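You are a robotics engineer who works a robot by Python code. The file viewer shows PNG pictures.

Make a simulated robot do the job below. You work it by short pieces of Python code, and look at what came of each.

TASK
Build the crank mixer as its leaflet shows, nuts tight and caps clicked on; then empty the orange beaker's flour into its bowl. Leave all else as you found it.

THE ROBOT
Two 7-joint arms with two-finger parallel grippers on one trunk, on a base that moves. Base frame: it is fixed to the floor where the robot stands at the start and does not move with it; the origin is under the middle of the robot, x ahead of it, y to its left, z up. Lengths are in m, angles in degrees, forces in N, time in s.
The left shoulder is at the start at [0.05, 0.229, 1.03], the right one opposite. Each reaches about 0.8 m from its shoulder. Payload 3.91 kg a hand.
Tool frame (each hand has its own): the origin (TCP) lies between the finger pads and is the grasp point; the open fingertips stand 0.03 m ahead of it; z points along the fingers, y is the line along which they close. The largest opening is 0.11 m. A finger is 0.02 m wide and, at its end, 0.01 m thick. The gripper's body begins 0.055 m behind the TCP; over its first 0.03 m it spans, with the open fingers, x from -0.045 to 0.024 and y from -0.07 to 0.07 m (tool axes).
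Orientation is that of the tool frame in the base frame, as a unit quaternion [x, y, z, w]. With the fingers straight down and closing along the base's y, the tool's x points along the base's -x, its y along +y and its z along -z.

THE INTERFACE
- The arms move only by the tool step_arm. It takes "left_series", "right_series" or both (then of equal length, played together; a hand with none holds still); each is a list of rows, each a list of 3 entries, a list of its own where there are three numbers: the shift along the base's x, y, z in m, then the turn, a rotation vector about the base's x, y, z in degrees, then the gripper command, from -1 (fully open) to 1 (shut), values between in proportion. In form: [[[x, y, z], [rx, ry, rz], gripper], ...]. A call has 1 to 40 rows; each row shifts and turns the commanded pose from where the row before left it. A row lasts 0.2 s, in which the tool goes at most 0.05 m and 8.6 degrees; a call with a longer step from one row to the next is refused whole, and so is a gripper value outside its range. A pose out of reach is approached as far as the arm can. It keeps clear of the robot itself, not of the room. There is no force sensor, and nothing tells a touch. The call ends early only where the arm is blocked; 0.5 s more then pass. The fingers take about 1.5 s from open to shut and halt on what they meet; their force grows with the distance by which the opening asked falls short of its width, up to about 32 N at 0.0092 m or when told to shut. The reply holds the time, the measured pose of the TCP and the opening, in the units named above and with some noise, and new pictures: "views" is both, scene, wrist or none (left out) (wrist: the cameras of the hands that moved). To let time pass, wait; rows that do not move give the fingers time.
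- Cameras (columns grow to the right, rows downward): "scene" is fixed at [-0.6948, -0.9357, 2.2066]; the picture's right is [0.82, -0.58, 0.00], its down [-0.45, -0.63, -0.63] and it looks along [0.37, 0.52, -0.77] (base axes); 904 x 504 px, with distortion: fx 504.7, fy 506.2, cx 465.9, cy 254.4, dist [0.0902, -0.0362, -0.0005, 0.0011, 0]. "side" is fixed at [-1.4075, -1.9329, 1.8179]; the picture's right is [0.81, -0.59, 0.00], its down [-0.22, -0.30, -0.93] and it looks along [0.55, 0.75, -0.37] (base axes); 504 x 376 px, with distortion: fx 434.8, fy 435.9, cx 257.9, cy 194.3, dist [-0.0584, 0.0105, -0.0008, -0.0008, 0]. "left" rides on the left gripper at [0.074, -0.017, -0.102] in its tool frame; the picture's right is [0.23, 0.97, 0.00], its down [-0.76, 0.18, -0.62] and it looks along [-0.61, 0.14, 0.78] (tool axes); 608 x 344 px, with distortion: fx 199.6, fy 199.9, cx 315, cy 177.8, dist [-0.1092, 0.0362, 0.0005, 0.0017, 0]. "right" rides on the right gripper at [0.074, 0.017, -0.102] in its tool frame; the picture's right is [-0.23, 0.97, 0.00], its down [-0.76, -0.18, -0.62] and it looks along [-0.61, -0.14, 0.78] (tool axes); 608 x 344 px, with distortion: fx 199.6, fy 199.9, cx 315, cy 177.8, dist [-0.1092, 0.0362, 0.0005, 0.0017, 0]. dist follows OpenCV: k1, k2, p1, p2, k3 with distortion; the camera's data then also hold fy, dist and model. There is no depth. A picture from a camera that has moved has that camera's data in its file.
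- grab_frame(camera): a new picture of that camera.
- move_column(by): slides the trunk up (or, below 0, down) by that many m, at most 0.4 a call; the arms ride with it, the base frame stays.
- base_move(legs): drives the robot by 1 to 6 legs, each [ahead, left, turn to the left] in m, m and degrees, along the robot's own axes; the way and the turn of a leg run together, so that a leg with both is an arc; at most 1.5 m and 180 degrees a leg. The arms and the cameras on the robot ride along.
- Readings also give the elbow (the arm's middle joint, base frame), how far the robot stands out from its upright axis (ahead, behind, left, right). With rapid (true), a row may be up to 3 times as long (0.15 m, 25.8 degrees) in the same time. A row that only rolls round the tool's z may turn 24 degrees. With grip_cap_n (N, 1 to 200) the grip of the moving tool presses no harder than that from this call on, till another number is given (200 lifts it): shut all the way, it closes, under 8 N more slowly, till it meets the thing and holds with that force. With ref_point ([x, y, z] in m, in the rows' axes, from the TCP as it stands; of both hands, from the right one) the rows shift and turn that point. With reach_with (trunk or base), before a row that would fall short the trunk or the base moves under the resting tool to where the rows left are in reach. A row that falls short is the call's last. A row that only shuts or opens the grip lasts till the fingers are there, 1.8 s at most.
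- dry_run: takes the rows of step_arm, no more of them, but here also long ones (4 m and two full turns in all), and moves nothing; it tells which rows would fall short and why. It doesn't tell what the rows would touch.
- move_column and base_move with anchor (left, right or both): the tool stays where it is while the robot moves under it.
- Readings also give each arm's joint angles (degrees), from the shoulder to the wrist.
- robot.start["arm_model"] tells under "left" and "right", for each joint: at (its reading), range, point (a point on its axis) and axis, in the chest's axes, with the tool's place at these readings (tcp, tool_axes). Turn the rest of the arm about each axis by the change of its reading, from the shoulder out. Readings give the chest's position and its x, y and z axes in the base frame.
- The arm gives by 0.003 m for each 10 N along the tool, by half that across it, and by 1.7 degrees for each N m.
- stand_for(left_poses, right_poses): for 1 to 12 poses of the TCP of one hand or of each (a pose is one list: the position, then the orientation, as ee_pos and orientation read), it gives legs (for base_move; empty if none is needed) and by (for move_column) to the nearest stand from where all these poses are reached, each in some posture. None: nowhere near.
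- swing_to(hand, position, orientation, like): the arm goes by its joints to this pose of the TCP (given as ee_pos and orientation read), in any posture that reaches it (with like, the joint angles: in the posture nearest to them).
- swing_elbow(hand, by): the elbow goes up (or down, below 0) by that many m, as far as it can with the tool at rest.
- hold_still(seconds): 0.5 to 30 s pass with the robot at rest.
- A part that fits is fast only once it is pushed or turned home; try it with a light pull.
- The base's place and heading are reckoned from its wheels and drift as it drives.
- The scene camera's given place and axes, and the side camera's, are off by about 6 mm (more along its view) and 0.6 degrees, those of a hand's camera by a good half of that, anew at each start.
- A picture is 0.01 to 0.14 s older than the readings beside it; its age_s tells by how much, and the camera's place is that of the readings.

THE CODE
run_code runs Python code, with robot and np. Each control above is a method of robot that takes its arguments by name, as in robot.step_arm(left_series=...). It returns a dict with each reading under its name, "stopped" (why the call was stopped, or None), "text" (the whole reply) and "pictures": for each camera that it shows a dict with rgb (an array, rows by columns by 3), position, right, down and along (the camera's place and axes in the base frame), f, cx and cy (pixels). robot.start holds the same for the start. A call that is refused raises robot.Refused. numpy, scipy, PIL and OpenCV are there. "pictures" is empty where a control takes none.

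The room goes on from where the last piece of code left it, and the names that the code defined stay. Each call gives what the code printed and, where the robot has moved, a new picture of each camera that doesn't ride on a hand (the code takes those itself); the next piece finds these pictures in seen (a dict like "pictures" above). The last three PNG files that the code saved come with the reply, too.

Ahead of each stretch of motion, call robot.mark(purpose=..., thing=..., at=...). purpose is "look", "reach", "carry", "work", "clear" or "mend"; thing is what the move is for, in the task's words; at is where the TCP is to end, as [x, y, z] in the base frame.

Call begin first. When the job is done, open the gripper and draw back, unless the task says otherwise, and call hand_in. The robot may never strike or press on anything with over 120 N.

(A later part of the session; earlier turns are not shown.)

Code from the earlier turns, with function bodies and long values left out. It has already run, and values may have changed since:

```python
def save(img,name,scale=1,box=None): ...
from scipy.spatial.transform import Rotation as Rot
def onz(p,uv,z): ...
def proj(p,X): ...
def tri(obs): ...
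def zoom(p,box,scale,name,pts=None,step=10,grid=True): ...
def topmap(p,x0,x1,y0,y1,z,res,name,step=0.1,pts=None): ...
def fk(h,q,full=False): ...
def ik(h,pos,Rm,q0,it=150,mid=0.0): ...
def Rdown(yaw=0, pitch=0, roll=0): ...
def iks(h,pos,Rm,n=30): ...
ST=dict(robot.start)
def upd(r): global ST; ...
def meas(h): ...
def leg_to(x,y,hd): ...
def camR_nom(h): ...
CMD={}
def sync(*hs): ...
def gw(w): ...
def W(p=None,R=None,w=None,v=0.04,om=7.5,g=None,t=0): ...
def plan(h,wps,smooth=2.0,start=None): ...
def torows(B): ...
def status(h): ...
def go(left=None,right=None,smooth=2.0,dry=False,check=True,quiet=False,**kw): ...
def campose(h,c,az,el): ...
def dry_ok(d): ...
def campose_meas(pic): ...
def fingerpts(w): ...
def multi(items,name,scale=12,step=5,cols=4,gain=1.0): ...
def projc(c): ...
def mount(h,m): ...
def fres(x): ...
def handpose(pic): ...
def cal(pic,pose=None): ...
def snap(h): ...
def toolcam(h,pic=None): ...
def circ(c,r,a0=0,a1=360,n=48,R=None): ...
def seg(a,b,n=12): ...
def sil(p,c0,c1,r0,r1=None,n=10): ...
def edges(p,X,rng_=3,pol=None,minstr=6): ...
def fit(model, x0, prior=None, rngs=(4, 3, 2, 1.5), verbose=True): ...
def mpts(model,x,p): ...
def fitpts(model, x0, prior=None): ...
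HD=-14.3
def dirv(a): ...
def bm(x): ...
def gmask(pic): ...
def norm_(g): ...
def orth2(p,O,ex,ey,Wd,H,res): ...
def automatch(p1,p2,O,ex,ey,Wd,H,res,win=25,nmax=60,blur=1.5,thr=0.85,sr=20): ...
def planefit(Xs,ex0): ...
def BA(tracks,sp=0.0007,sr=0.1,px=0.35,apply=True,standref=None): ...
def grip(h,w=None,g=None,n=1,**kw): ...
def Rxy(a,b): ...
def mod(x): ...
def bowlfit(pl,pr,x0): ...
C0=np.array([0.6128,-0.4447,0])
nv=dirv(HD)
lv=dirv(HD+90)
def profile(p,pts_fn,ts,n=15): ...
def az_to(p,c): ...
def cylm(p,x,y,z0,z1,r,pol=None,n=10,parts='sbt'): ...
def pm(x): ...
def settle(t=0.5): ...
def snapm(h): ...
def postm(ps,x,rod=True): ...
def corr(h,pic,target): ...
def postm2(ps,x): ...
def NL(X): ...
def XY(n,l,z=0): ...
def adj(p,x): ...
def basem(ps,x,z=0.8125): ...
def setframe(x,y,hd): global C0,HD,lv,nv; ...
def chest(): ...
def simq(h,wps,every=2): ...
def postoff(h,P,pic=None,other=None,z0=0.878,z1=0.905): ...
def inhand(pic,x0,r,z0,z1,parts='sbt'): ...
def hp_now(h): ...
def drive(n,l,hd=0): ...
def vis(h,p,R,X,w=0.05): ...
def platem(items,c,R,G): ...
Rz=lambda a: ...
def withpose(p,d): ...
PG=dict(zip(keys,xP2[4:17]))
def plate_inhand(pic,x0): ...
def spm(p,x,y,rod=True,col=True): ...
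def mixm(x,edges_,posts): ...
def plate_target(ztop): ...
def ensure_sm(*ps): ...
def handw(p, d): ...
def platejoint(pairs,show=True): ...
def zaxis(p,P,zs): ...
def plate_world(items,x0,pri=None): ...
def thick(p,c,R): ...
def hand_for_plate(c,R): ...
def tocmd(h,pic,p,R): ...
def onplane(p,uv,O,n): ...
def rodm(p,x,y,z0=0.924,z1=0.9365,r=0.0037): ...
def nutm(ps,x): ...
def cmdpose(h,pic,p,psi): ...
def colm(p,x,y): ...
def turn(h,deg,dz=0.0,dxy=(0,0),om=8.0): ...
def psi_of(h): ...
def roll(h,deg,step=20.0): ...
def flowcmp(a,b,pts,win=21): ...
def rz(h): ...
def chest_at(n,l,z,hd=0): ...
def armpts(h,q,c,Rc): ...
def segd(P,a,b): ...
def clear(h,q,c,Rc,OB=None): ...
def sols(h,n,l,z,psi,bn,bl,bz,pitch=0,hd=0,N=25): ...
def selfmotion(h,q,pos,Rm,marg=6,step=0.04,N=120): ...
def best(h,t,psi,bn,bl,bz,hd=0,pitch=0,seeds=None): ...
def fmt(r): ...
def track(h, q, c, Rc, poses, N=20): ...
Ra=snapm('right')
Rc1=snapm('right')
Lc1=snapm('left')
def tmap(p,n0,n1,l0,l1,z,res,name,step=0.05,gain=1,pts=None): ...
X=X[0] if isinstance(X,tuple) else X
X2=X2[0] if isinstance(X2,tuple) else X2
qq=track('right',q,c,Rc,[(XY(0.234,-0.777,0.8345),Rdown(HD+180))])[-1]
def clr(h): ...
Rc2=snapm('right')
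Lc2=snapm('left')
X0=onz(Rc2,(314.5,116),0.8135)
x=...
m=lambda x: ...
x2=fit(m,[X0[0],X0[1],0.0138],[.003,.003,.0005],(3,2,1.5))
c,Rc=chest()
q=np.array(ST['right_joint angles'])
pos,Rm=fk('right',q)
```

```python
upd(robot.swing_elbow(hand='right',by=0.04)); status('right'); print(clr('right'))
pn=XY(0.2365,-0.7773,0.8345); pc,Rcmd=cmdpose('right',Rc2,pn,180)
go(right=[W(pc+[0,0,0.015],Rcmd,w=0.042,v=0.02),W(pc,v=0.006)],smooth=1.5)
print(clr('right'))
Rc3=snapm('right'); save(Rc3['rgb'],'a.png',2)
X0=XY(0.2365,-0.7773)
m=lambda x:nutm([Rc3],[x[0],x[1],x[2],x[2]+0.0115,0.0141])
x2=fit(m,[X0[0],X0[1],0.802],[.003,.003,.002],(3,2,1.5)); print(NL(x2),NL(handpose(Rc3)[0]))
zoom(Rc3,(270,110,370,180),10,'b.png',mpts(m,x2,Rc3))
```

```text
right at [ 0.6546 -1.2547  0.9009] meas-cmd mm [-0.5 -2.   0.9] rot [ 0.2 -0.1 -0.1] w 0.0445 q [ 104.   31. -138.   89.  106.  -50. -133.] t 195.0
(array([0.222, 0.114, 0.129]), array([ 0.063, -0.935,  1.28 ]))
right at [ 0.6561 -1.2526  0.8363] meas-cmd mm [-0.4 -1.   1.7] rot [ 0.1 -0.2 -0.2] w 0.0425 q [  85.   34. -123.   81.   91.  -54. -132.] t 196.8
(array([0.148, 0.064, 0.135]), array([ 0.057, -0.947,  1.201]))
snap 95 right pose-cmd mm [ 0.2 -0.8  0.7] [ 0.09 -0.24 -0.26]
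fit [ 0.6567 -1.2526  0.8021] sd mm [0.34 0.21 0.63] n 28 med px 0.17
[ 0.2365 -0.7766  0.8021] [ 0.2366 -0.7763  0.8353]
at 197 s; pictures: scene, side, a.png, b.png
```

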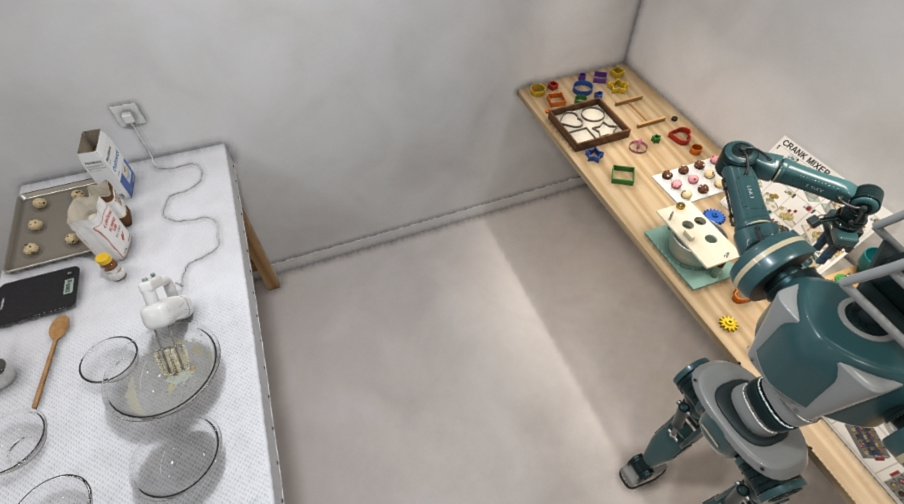

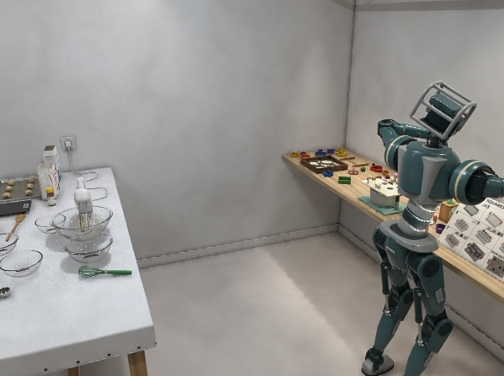

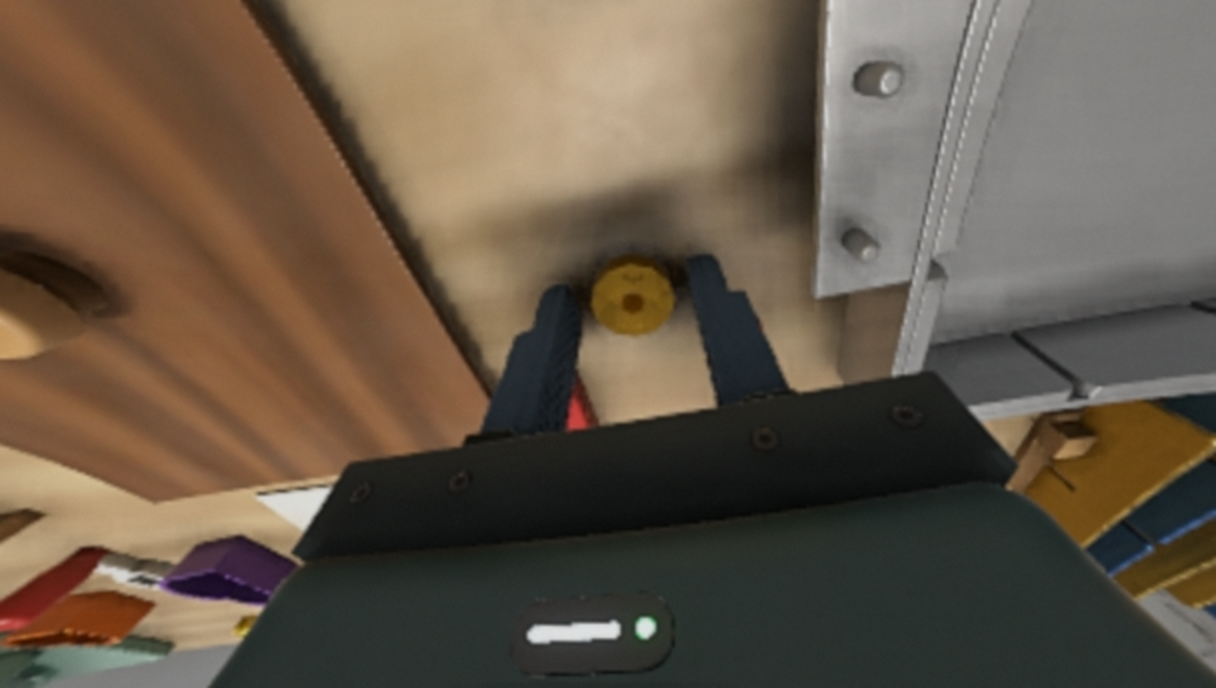

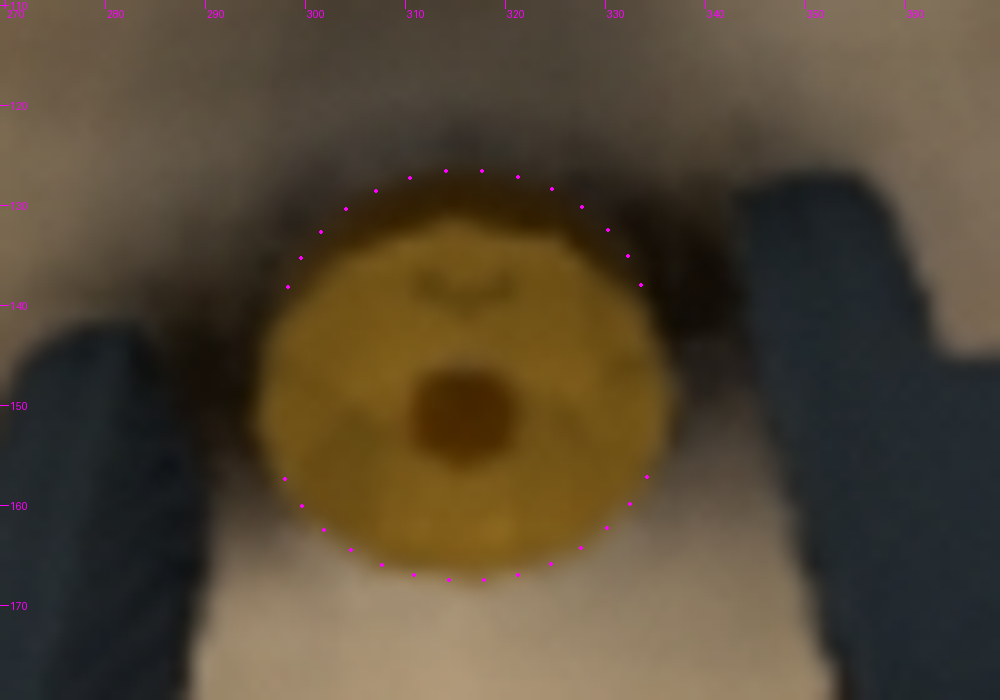

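```python
grip('right',g=1)
robot.mark(purpose='carry',thing='second brass nut',at=XY(0,-0.118,0.96).tolist())
p,R=CMD['right']
go(right=[W(p+[0,0,0.02],v=0.015),W(p+[0,0,0.12]),W(XY(0.22,-0.72,1.09))])
Rc4=snapm('right'); save(Rc4['rgb'],'a.png',2)
xi,pts=inhand(Rc4,[0,0],0.0141,0.0331,0.0216,parts='bt'); zoom(Rc4,(270,110,370,180),10,'b.png',pts)
```

```text
right at [ 0.6563 -1.2522  0.8363] meas-cmd mm [-0.2 -0.6  1.7] rot [ 0.1 -0.2 -0.1] w 0.0287 q [  85.   34. -123.   81.   91.  -54. -132.] t 197.5
right at [ 0.6543 -1.1943  1.0908] meas-cmd mm [ 0.1 -0.6  0.8] rot [ 0.1 -0.2 -0.1] w 0.0287 q [ 113.   36. -112.   97.  107.  -80. -124.] t 199.9
snap 96 right pose-cmd mm [0.4 0.4 0.3] [ 0.06 -0.21 -0.18]
fit [-0.0004 -0.    ] sd mm [0.11 0.15] n 24 med px 0.13
at 200 s; pictures: scene, side, a.png, b.png
```

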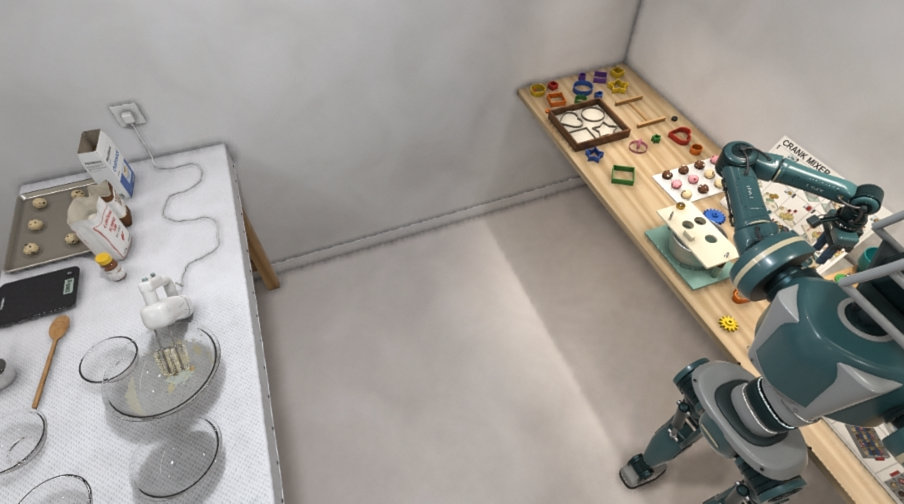

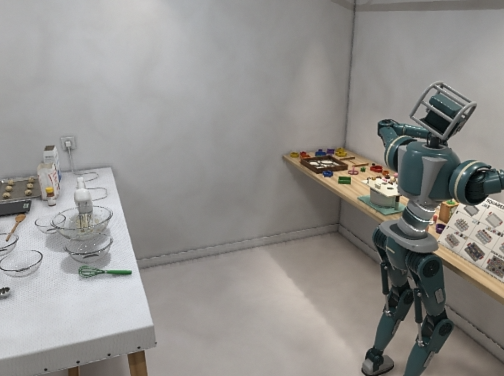

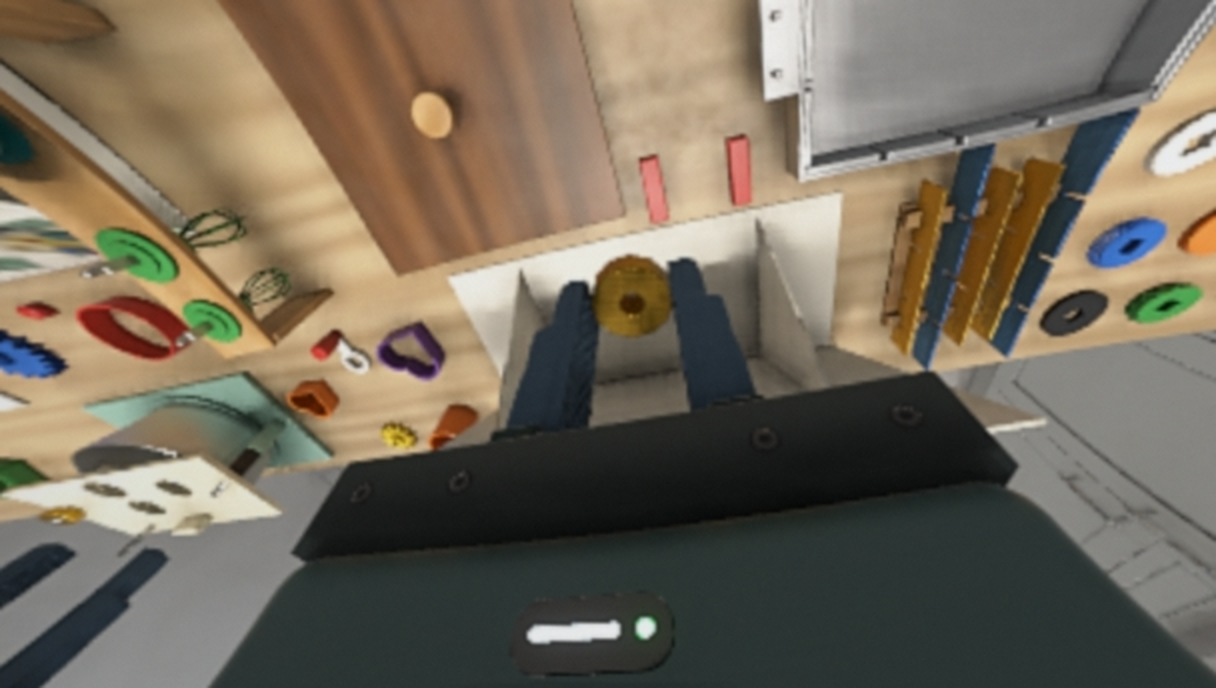

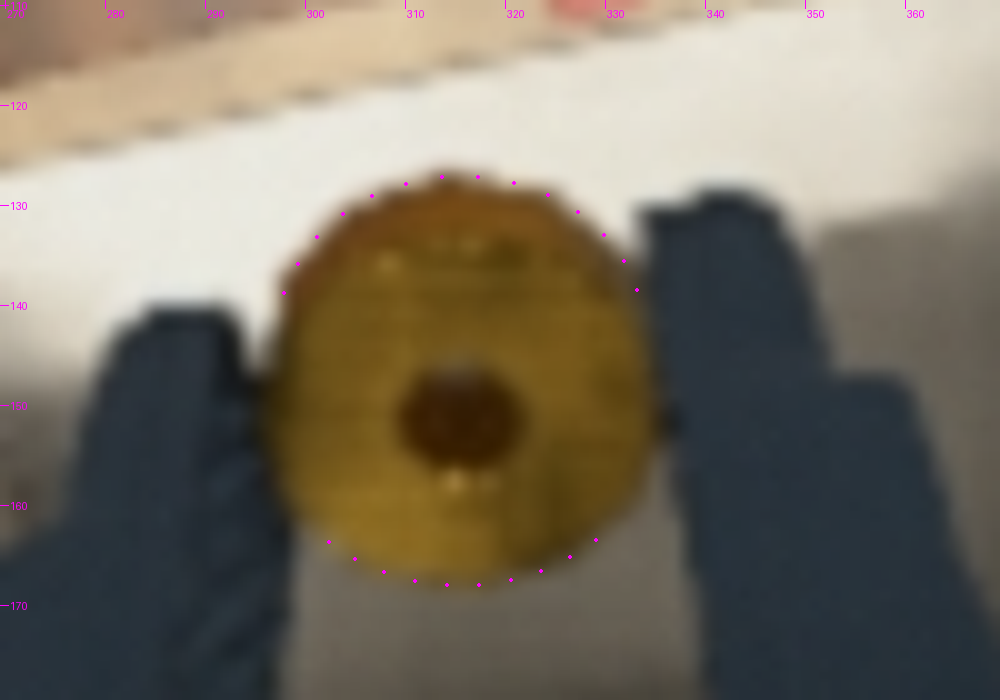

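```python
drive(-0.31,-0.03)
Ld1=snapm('left'); Rd0=snapm('right')
wr=[W(XY(0.0,-0.118,1.03),Rdown(HD+215),v=0.045),W(XY(0.0,-0.118,1.0),v=0.015)]
simq('right',wr); go(right=wr,dry=True)
save(Ld1['rgb'],'a.png',2); save(Rd0['rgb'],'b.png',2)
```

```text
base [0.3015, -0.3986, -13.6] [-0.3138 -0.0332  0.    ] t 205.1
left at [ 0.7099 -0.2189  1.0924] meas-cmd mm [-0.9  0.2  0. ] rot [ 0.  0. -0.] w 0.0391 q [ 116.   69. -108.  126.  -79.   90. -158.] t 205.1
right at [ 0.7242 -0.6722  1.0916] meas-cmd mm [-0.4  0.1  1.6] rot [ 0.2 -0.2 -0.2] w 0.0287 q [ 113.   36. -112.   97.  107.  -80. -124.] t 205.1
snap 97 left pose-cmd mm [-0.7  0.3  0.6] [0.01 0.03 0.  ]
snap 98 right pose-cmd mm [1.  0.4 0.5] [ 0.13 -0.3  -0.15]
[ 0.163 -0.197  1.09 ] [ 106.   38. -103.   97.  102.  -86. -123.] elbow [-0.01 -0.44  1.3 ] 0.0
[ 0.13  -0.181  1.078] [ 102.   39.  -99.  105.   99.  -87. -122.] elbow [-0.01 -0.44  1.28] 0.0
[ 0.062 -0.148  1.053] [  99.   38.  -98.  119.   95.  -85. -122.] elbow [-0.01 -0.44  1.27] 0.0
[ 0.006 -0.121  1.028] [  96.   34.  -99.  128.   91.  -82. -120.] elbow [ 0.01 -0.42  1.26] 0.0
[ 0.    -0.118  1.004] [  93.   33. -101.  128.   86.  -81. -119.] elbow [ 0.01 -0.41  1.24] 0.0
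[ 0.    -0.118  1.   ] [  92.   33. -101.  128.   85.  -81. -119.] elbow [ 0.01 -0.41  1.24] 0.0
9 rows; every row is in reach
at 205 s; pictures: scene, side, a.png, b.png
```

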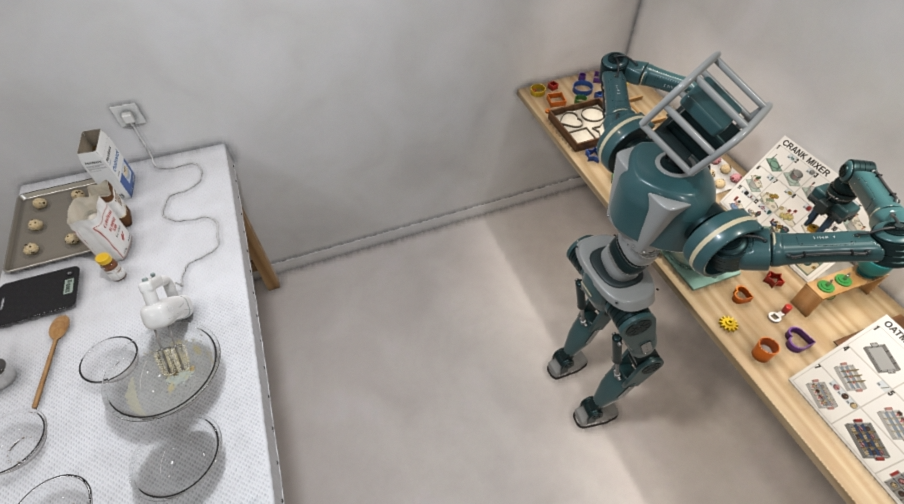

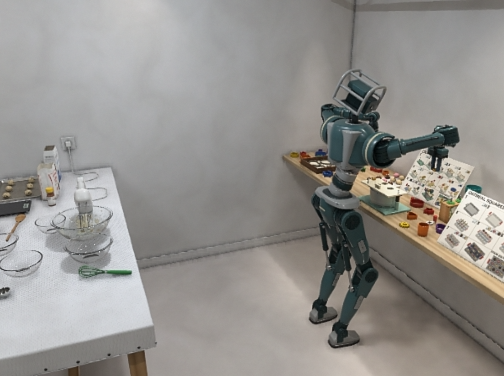

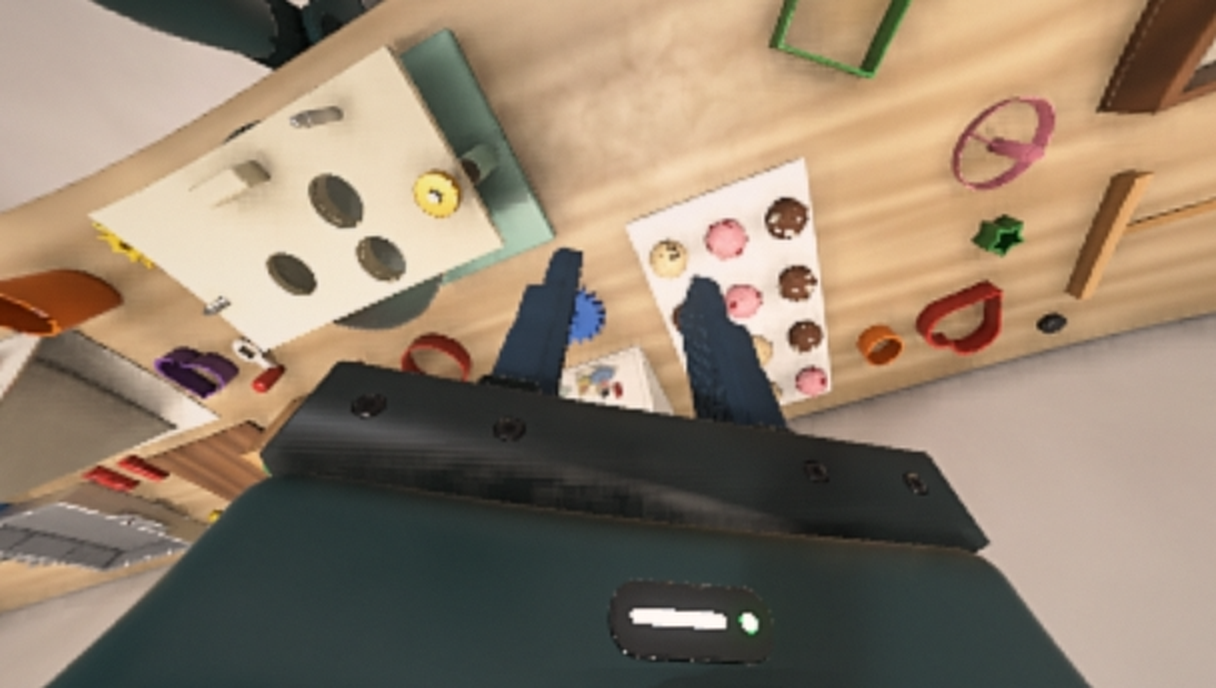

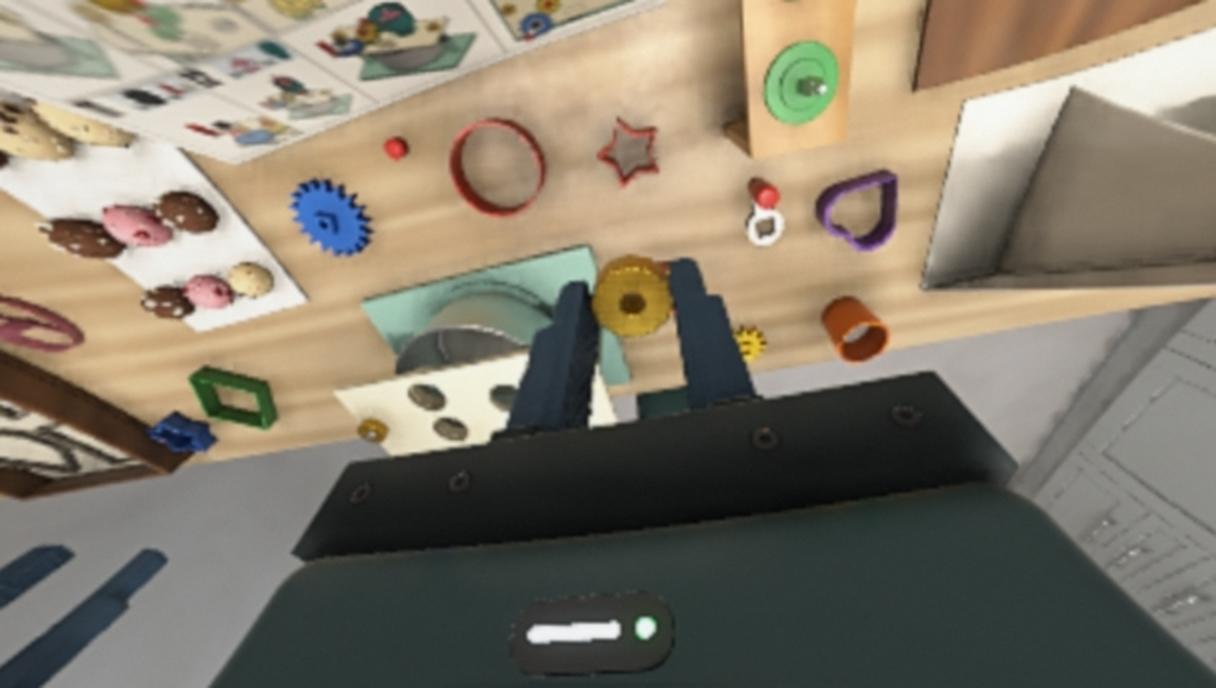

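```python
def refit(items,z=0.9195,free_z=False,set_=True):
    m=lambda x:platem(items,np.array([x[0],x[1],x[3]]),Rz(x[2]),PG)
    x=fit(m,[C0[0],C0[1],HD,z],[.006,.006,1,0.003 if free_z else 0.0003],(6,4,3,2,1.5)); print('shift NL mm',(NL(np.r_[x[:2],0])[:2]*1000).round(1),'hd',round(x[2]-HD,2),'z',x[3].round(4))
    if set_: setframe(*x[:3])
    return x,m
x,m=refit([(Ld1,k) for k in('F','B','L','R','hop','b1','b2')],free_z=True)
zoom(Ld1,(30,10,280,190),4.5,'a.png',mpts(m,x,Ld1),step=20)
robot.mark(purpose='carry',thing='second brass nut',at=XY(0,-0.118,0.96).tolist())
go(right=[W(XY(0.0,-0.118,1.03),Rdown(HD+245),v=0.045),W(XY(0.0,-0.118,1.005),v=0.012)])
Rd1=snapm('right'); save(Rd1['rgb'],'b.png',2)
```

```text
fit [  0.6105  -0.4387 -13.8253   0.919 ] sd mm [ 0.08  0.18 52.06  0.21] n 199 med px 0.13
shift NL mm [-4.3  2.3] hd 0.11 z 0.919
right at [ 0.5826 -0.5538  1.0064] meas-cmd mm [ 0.3 -0.5  1.4] rot [ 0.3 -0.1 -0.1] w 0.0287 q [ 105.   30. -113.  129.   91.  -70. -148.] t 208.1
snap 99 right pose-cmd mm [ 0.7 -0.6  1.1] [ 0.31 -0.14 -0.07]
at 208 s; pictures: scene, side, a.png, b.png
```

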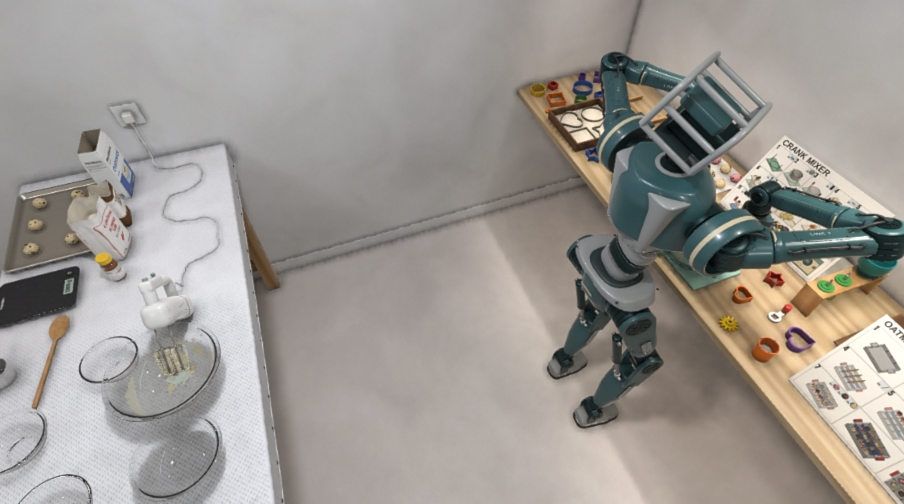

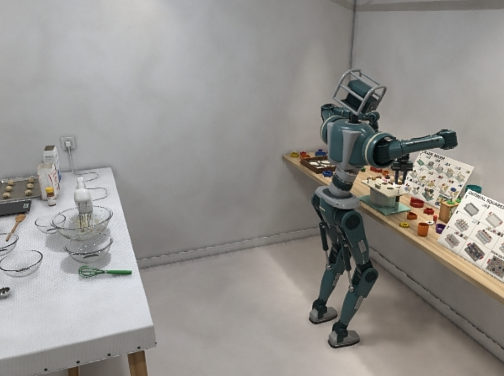

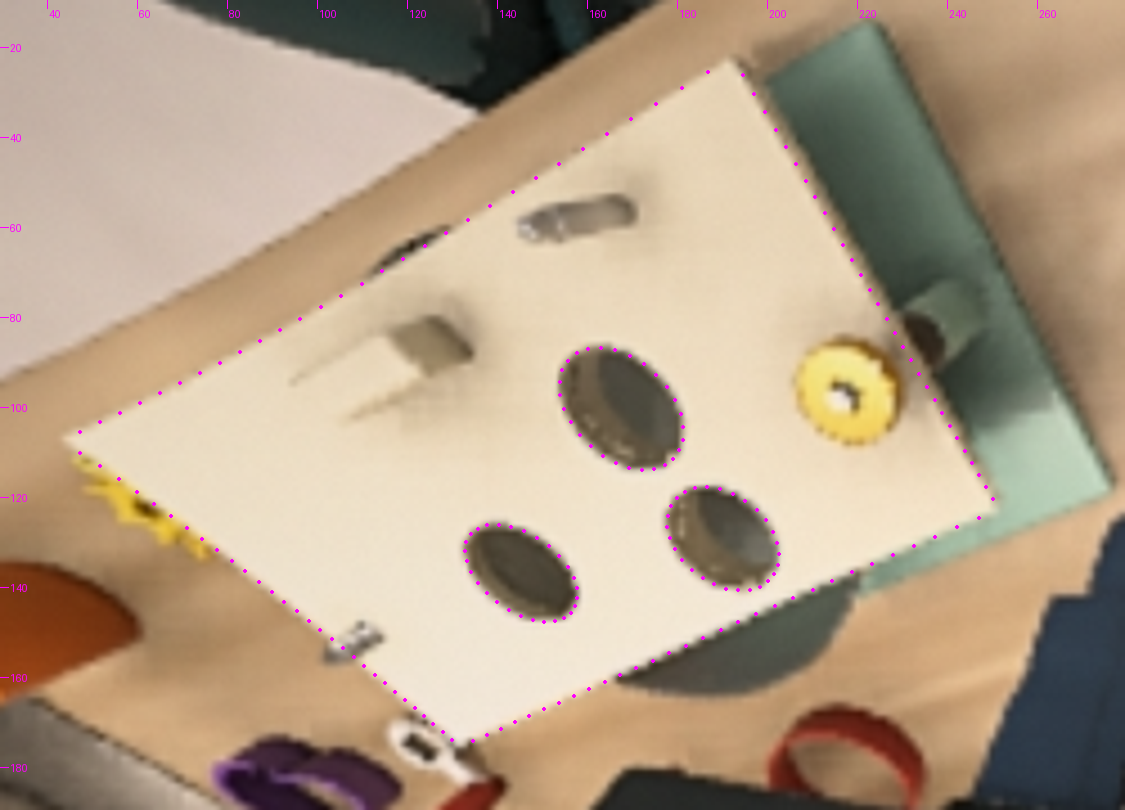

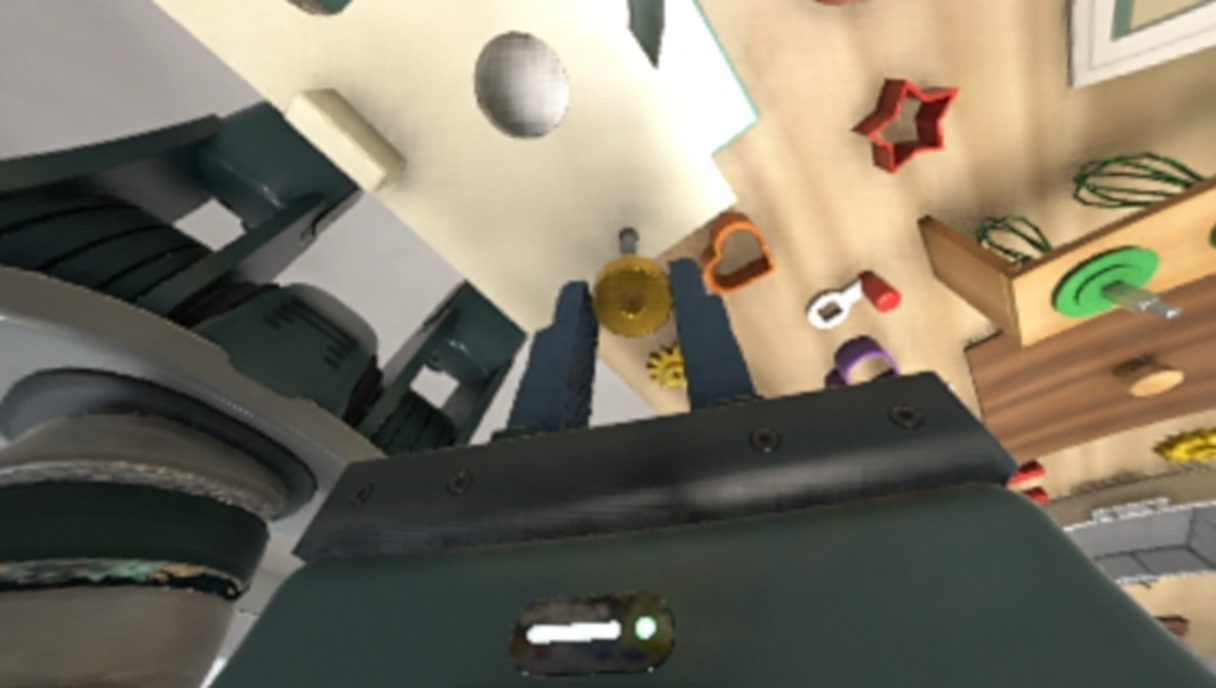

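```python
Ld2=snapm('left')
x,m=refit([(Rd1,'F',0.05,0.55),(Rd1,'R',0.03,0.3),(Rd1,'R',0.8,0.97),(Rd1,'hop'),(Rd1,'b1')],free_z=True,set_=False)
P0=XY(0,-0.118)
mr=lambda x:[(Rd1,s_) for s_ in sil(Rd1,[x[0],x[1],0.921],[x[0],x[1],0.934],x[2],n=8)]+[(Rd1,circ([x[0],x[1],0.9195],x[2]+0.0006,az_to(Rd1,[x[0],x[1],0])-60,az_to(Rd1,[x[0],x[1],0])+60,8))]
xr=fit(mr,[P0[0],P0[1],0.0035],[.003,.003,.0003],(3,2,1.5)); print(NL(np.r_[xr[:2],0]))
zoom(Rd1,(295,105,335,140),16,'a.png',np.vstack([mpts(mr,xr,Rd1),proj(Rd1,circ([xr[0],xr[1],0.9366],0.0035,0,360,12))]),step=5)
zoom(Ld2,(60,130,160,200),9,'b.png',proj(Ld2,np.array([[xr[0],xr[1],0.9366],[xr[0],xr[1],0.9195],handpose(Rd1)[0]-[0,0,0.033]])))
print(NL(handpose(Rd1)[0]))
xi,pts=inhand(Rd1,[0,0],0.0141,0.0331,0.0216,parts='bt')
```

```text
snap 100 left pose-cmd mm [0.4 1.2 0.6] [0.02 0.01 0.01]
fit [  0.6103  -0.4386 -13.6683   0.921 ] sd mm [  0.1    0.07 120.85   0.23] n 91 med px 0.2
shift NL mm [-0.3  0.1] hd 0.16 z 0.921
fit [ 0.5816 -0.5525  0.004 ] sd mm [0.23 0.2  0.13] n 24 med px 0.12
[-0.0009 -0.1175  0.    ]
[ 0.0009 -0.1184  1.0061]
fit [-0.0006 -0.0001] sd mm [0.11 0.15] n 24 med px 0.15
at 208 s; pictures: a.png, b.png
```

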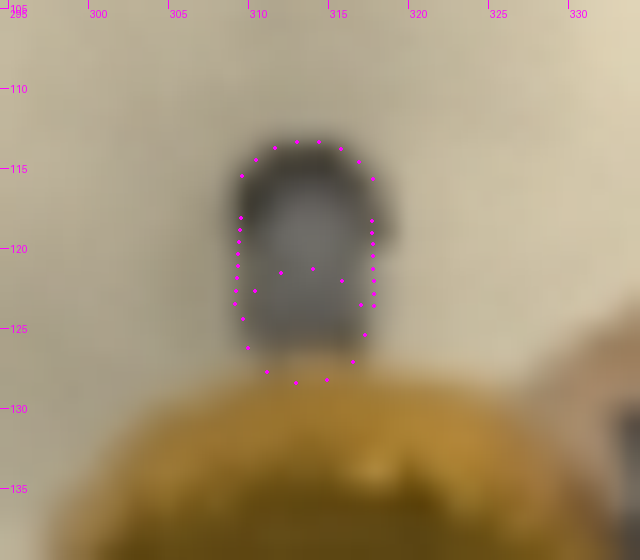

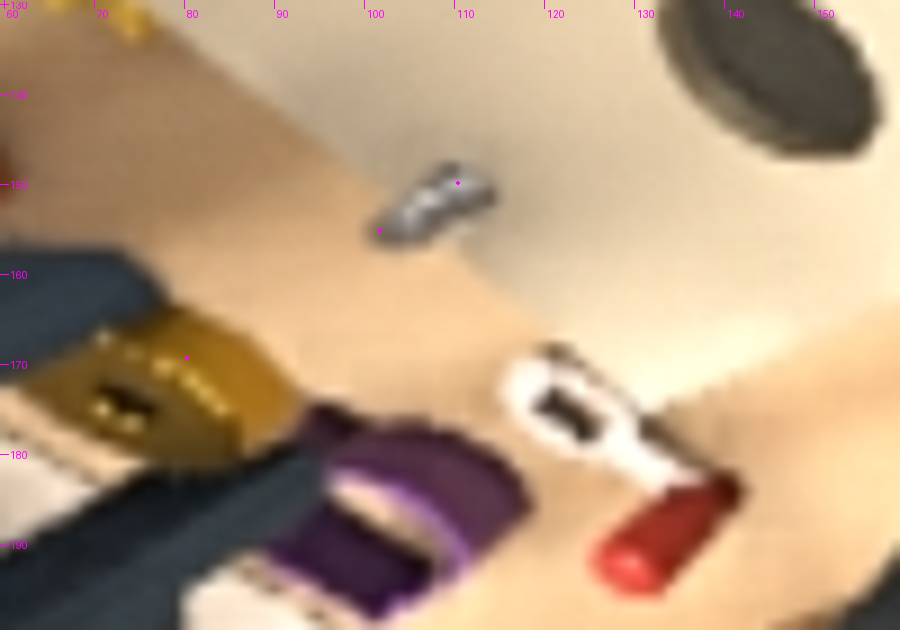

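```python
PRp=XY(-0.0006,-0.1177,0.9366); NB2=0.033
def tcp_for(X,off,psi,pitch=0): return np.array(X)-Rdown(HD+psi,pitch)@np.array(off)
pt=tcp_for(PRp+[0,0,0.003],[-0.0005,0,NB2],245); pc,Rcmd=cmdpose('right',Rd1,pt,245)
go(right=[W(pc+[0,0,0.012],Rcmd,v=0.012),W(pc,v=0.005)],smooth=1.5)
Rd2=snapm('right'); Ld3=snapm('left')
x,m=refit([(Rd2,'F',0.05,0.55),(Rd2,'R',0.03,0.2),(Rd2,'R',0.85,0.97),(Rd2,'hop')],free_z=True,set_=False)
hp,hR=handpose(Rd2); print('nut bottom',NL(hp+hR@[-0.0005,0,NB2]),'post by this pic',NL(np.r_[x[:2],0]+Rz(x[2])@[0,-0.1178,0]))
save(Rd2['rgb'],'a.png',2)
zoom(Ld3,(60,130,160,200),9,'b.png',proj(Ld3,np.array([PRp,hp+hR@[-0.0005,0,NB2]])))
```

```text
right at [ 0.583  -0.5518  0.9723] meas-cmd mm [1.6 0.  0.8] rot [ 0.1 -0.1 -0.2] w 0.0287 q [ 101.   28. -116.  127.   85.  -68. -146.] t 209.6
snap 101 right pose-cmd mm [2.2 1.2 1.2] [ 0.13 -0.17 -0.2 ]
snap 102 left pose-cmd mm [0.3 1.1 0.9] [ 0.02 -0.    0.01]
fit [  0.611   -0.4378 -14.4978   0.9191] sd mm [  0.17   0.07 256.59   0.26] n 77 med px 0.12
shift NL mm [0.3 1. ] hd -0.67 z 0.9191
nut bottom [ 0.0004 -0.1157  0.9397] post by this pic [-0.0011 -0.1168  0.    ]
at 210 s; pictures: scene, side, a.png, b.png
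```

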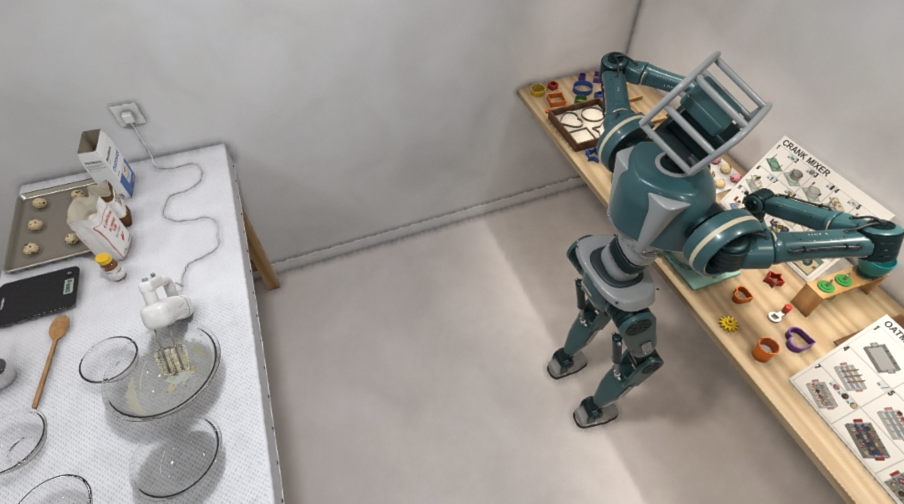

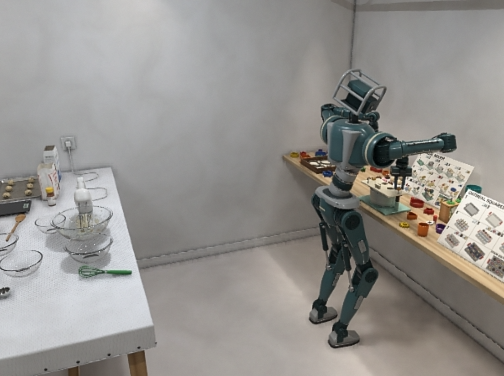

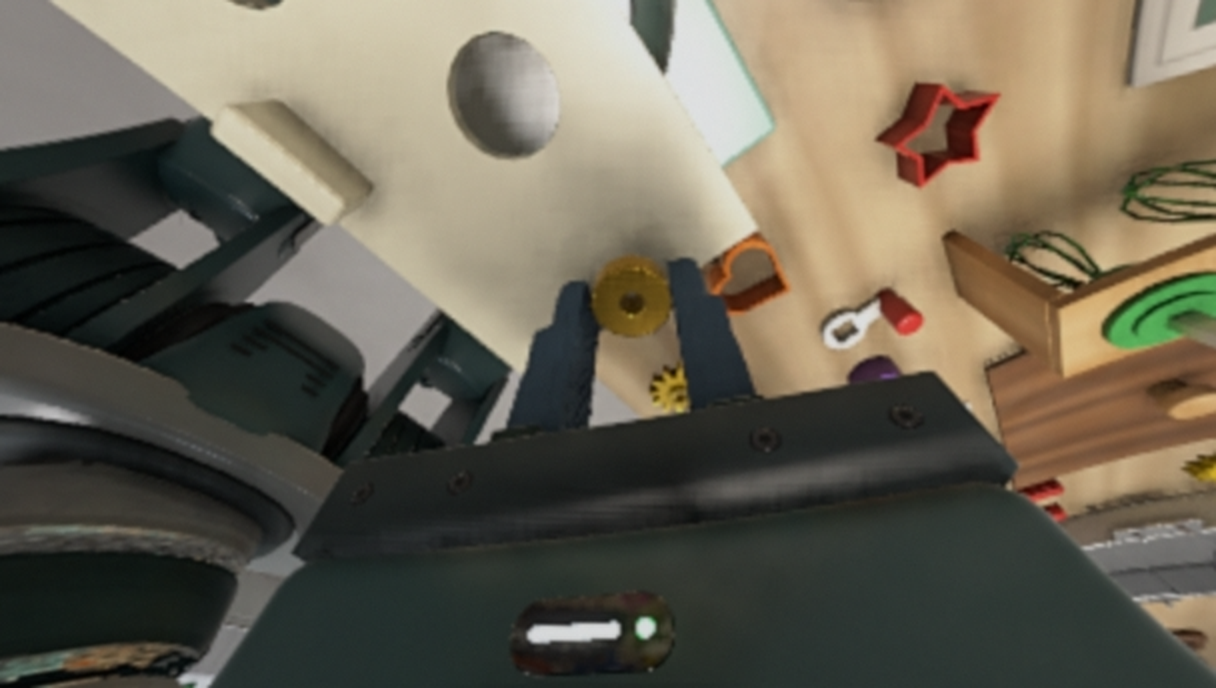

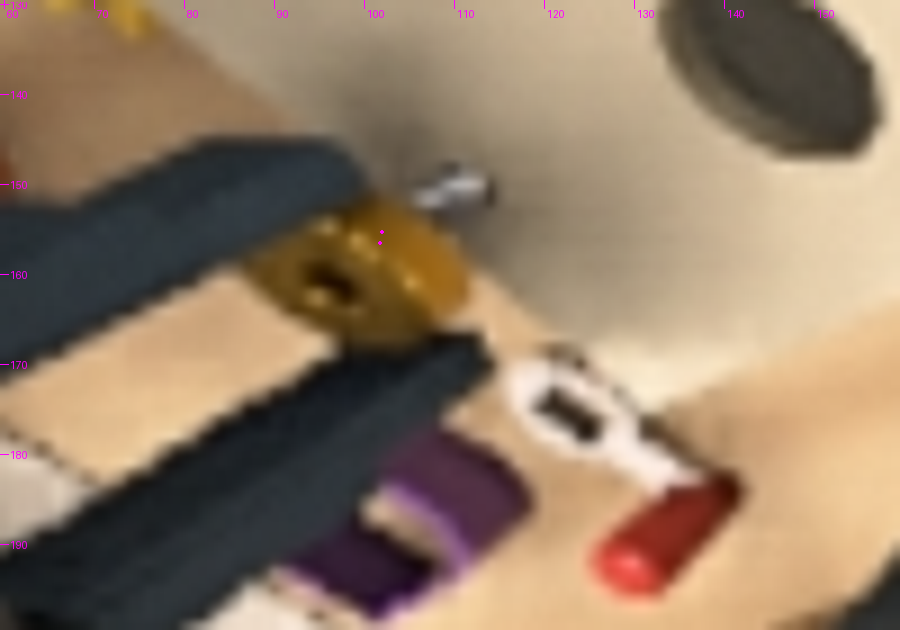

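```python
p,R=CMD['right']; p=p-0.0013*nv-0.0011*lv
go(right=[W(p+[0,0,-0.001],t=1),W(p+[0,0,-0.0085],v=0.003)],smooth=1)
print(NL(meas('right')[0]))
Rd3=snapm('right'); multi([(Rd2,(285,115,350,180)),(Rd3,(285,115,350,180))],'b.png',scale=8,step=10,gain=1.5)
```

```text
right at [ 0.581  -0.5518  0.9642] meas-cmd mm [1.2 0.8 1.2] rot [ 0.2 -0.1 -0.2] w 0.0288 q [ 100.   28. -117.  127.   84.  -67. -146.] t 211.0
[-0.0016 -0.1169  0.9642]
snap 103 right pose-cmd mm [2.2 0.8 0.8] [ 0.18 -0.13 -0.18]
at 211 s; pictures: scene, side, b.png
```

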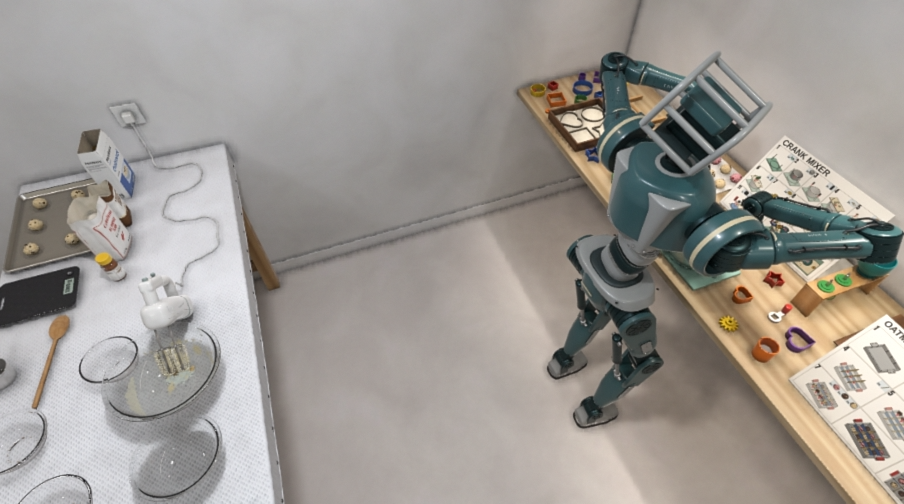

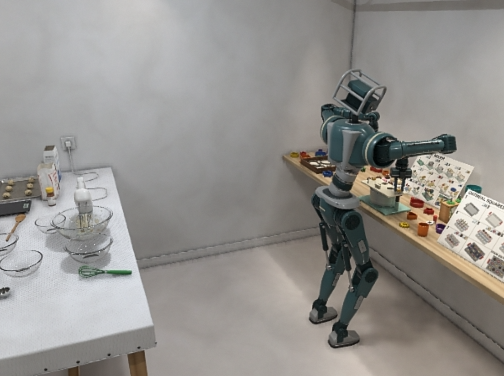

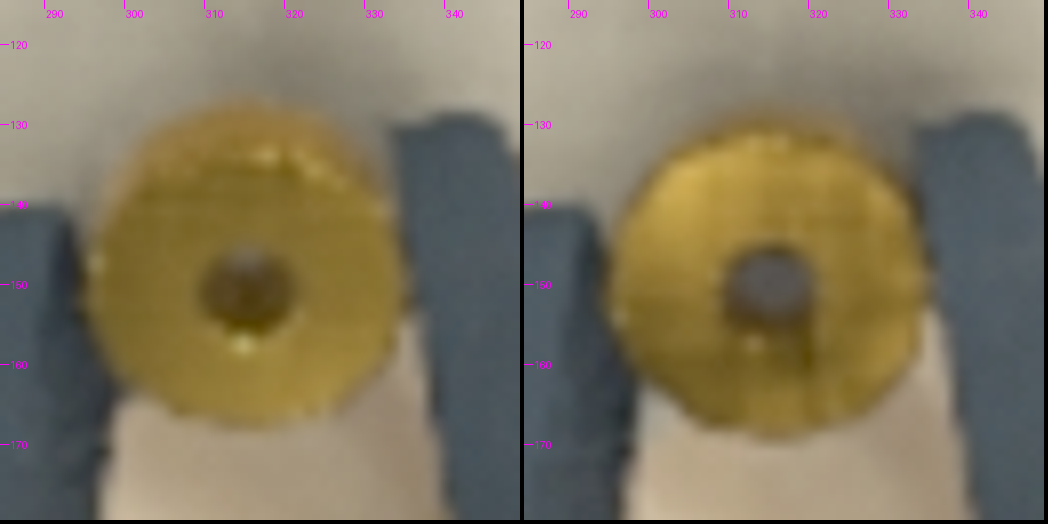

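```python
tc=toolcam('right',Rd3)
def nm(x,tc=tc):
    Rr=Rot.from_rotvec([0,x[3],0]).as_matrix(); c=np.array(x[:3]); T=lambda X:np.array(X)@Rr.T+c
    return [(tc,T(circ([0,0,-0.0057],0.0141,140,220,12))),(tc,T(circ([0,0,-0.0057],0.0141,-55,55,14))),(tc,T(circ([0,0,-0.0057],0.0042,0,360,14)))]
xn=fit(nm,[-0.0005,0,0.027,-0.15],[.002,.002,.001,.3],(2.5,2,1.5)); print(np.degrees(xn[3]))
hp,hR=handpose(Rd3); print('post tip in tool',hR.T@(PRp-hp))
x,m=refit([(Rd3,'F',0.05,0.55),(Rd3,'R',0.03,0.2),(Rd3,'R',0.85,0.97),(Rd3,'hop')],free_z=True,set_=False)
Pp=np.r_[x[:2],x[3]+0.0171]+Rz(x[2])@[0,-0.1178,0]; print(hR.T@(Pp-hp))
Ld4=snapm('left')
multi([(Rd3,(285,115,350,180),np.vstack([mpts(nm,xn,tc),proj(Rd3,circ(PRp,0.003,0,360,8))])),(Ld3,(75,130,140,195)),(Ld4,(75,130,140,195))],'b.png',scale=8,step=10,gain=1.3)
```

```text
fit [-0.0012 -0.0001  0.0269 -0.2646] sd mm [ 0.63  0.16  0.81 38.17] n 40 med px 0.24
-15.160634783267364
post tip in tool [-0.0009  0.0005  0.0272]
fit [  0.6103  -0.438  -14.376    0.9199] sd mm [  0.16   0.07 250.03   0.24] n 77 med px 0.12
shift NL mm [-0.3  0.7] hd -0.55 z 0.9199
[-0.0008 -0.0006  0.0268]
snap 104 left pose-cmd mm [0.3 1.2 0.7] [0.02 0.01 0.01]
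at 211 s; pictures: b.png
```

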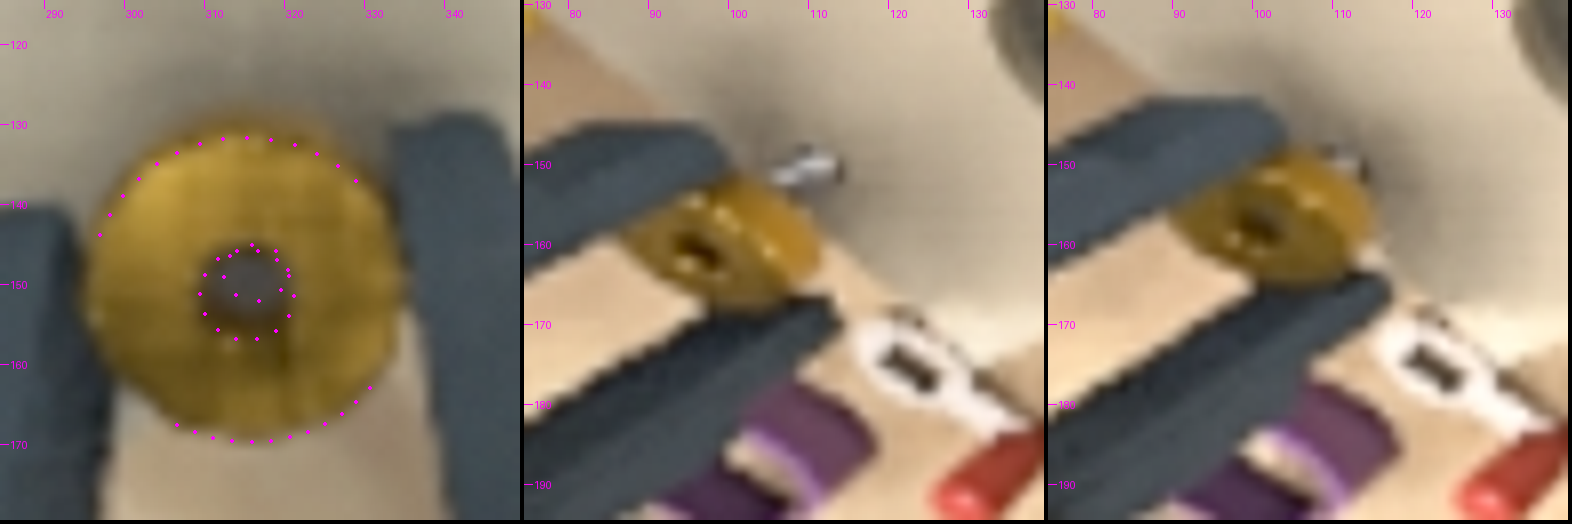

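```python
p,R=CMD['right']
go(right=[W(p+[0,0,-0.004],v=0.002)],smooth=1)
Rd4=snapm('right'); tc=toolcam('right',Rd4)
xn=fit(lambda x:nm(x,tc),[-0.0005,0,0.027,-0.1],[.002,.002,.001,.3],(2.5,2,1.5)); print(np.degrees(xn[3]))
multi([(Rd3,(285,115,350,180)),(Rd4,(285,115,350,180),mpts(lambda x:nm(x,tc),xn,tc))],'b.png',scale=8,step=10,gain=1.3)
```

```text
right at [ 0.5809 -0.5527  0.962 ] meas-cmd mm [ 1.1 -0.1  3. ] rot [ 0.1 -0.2 -0.2] w 0.0288 q [ 100.   28. -117.  127.   83.  -67. -146.] t 211.7
snap 105 right pose-cmd mm [2.4 0.4 2.4] [ 0.13 -0.29 -0.15]
fit [-0.0011 -0.0001  0.0269 -0.263 ] sd mm [ 0.64  0.16  0.82 38.71] n 39 med px 0.31
-15.068081500169816
at 212 s; pictures: scene, side, b.png
```

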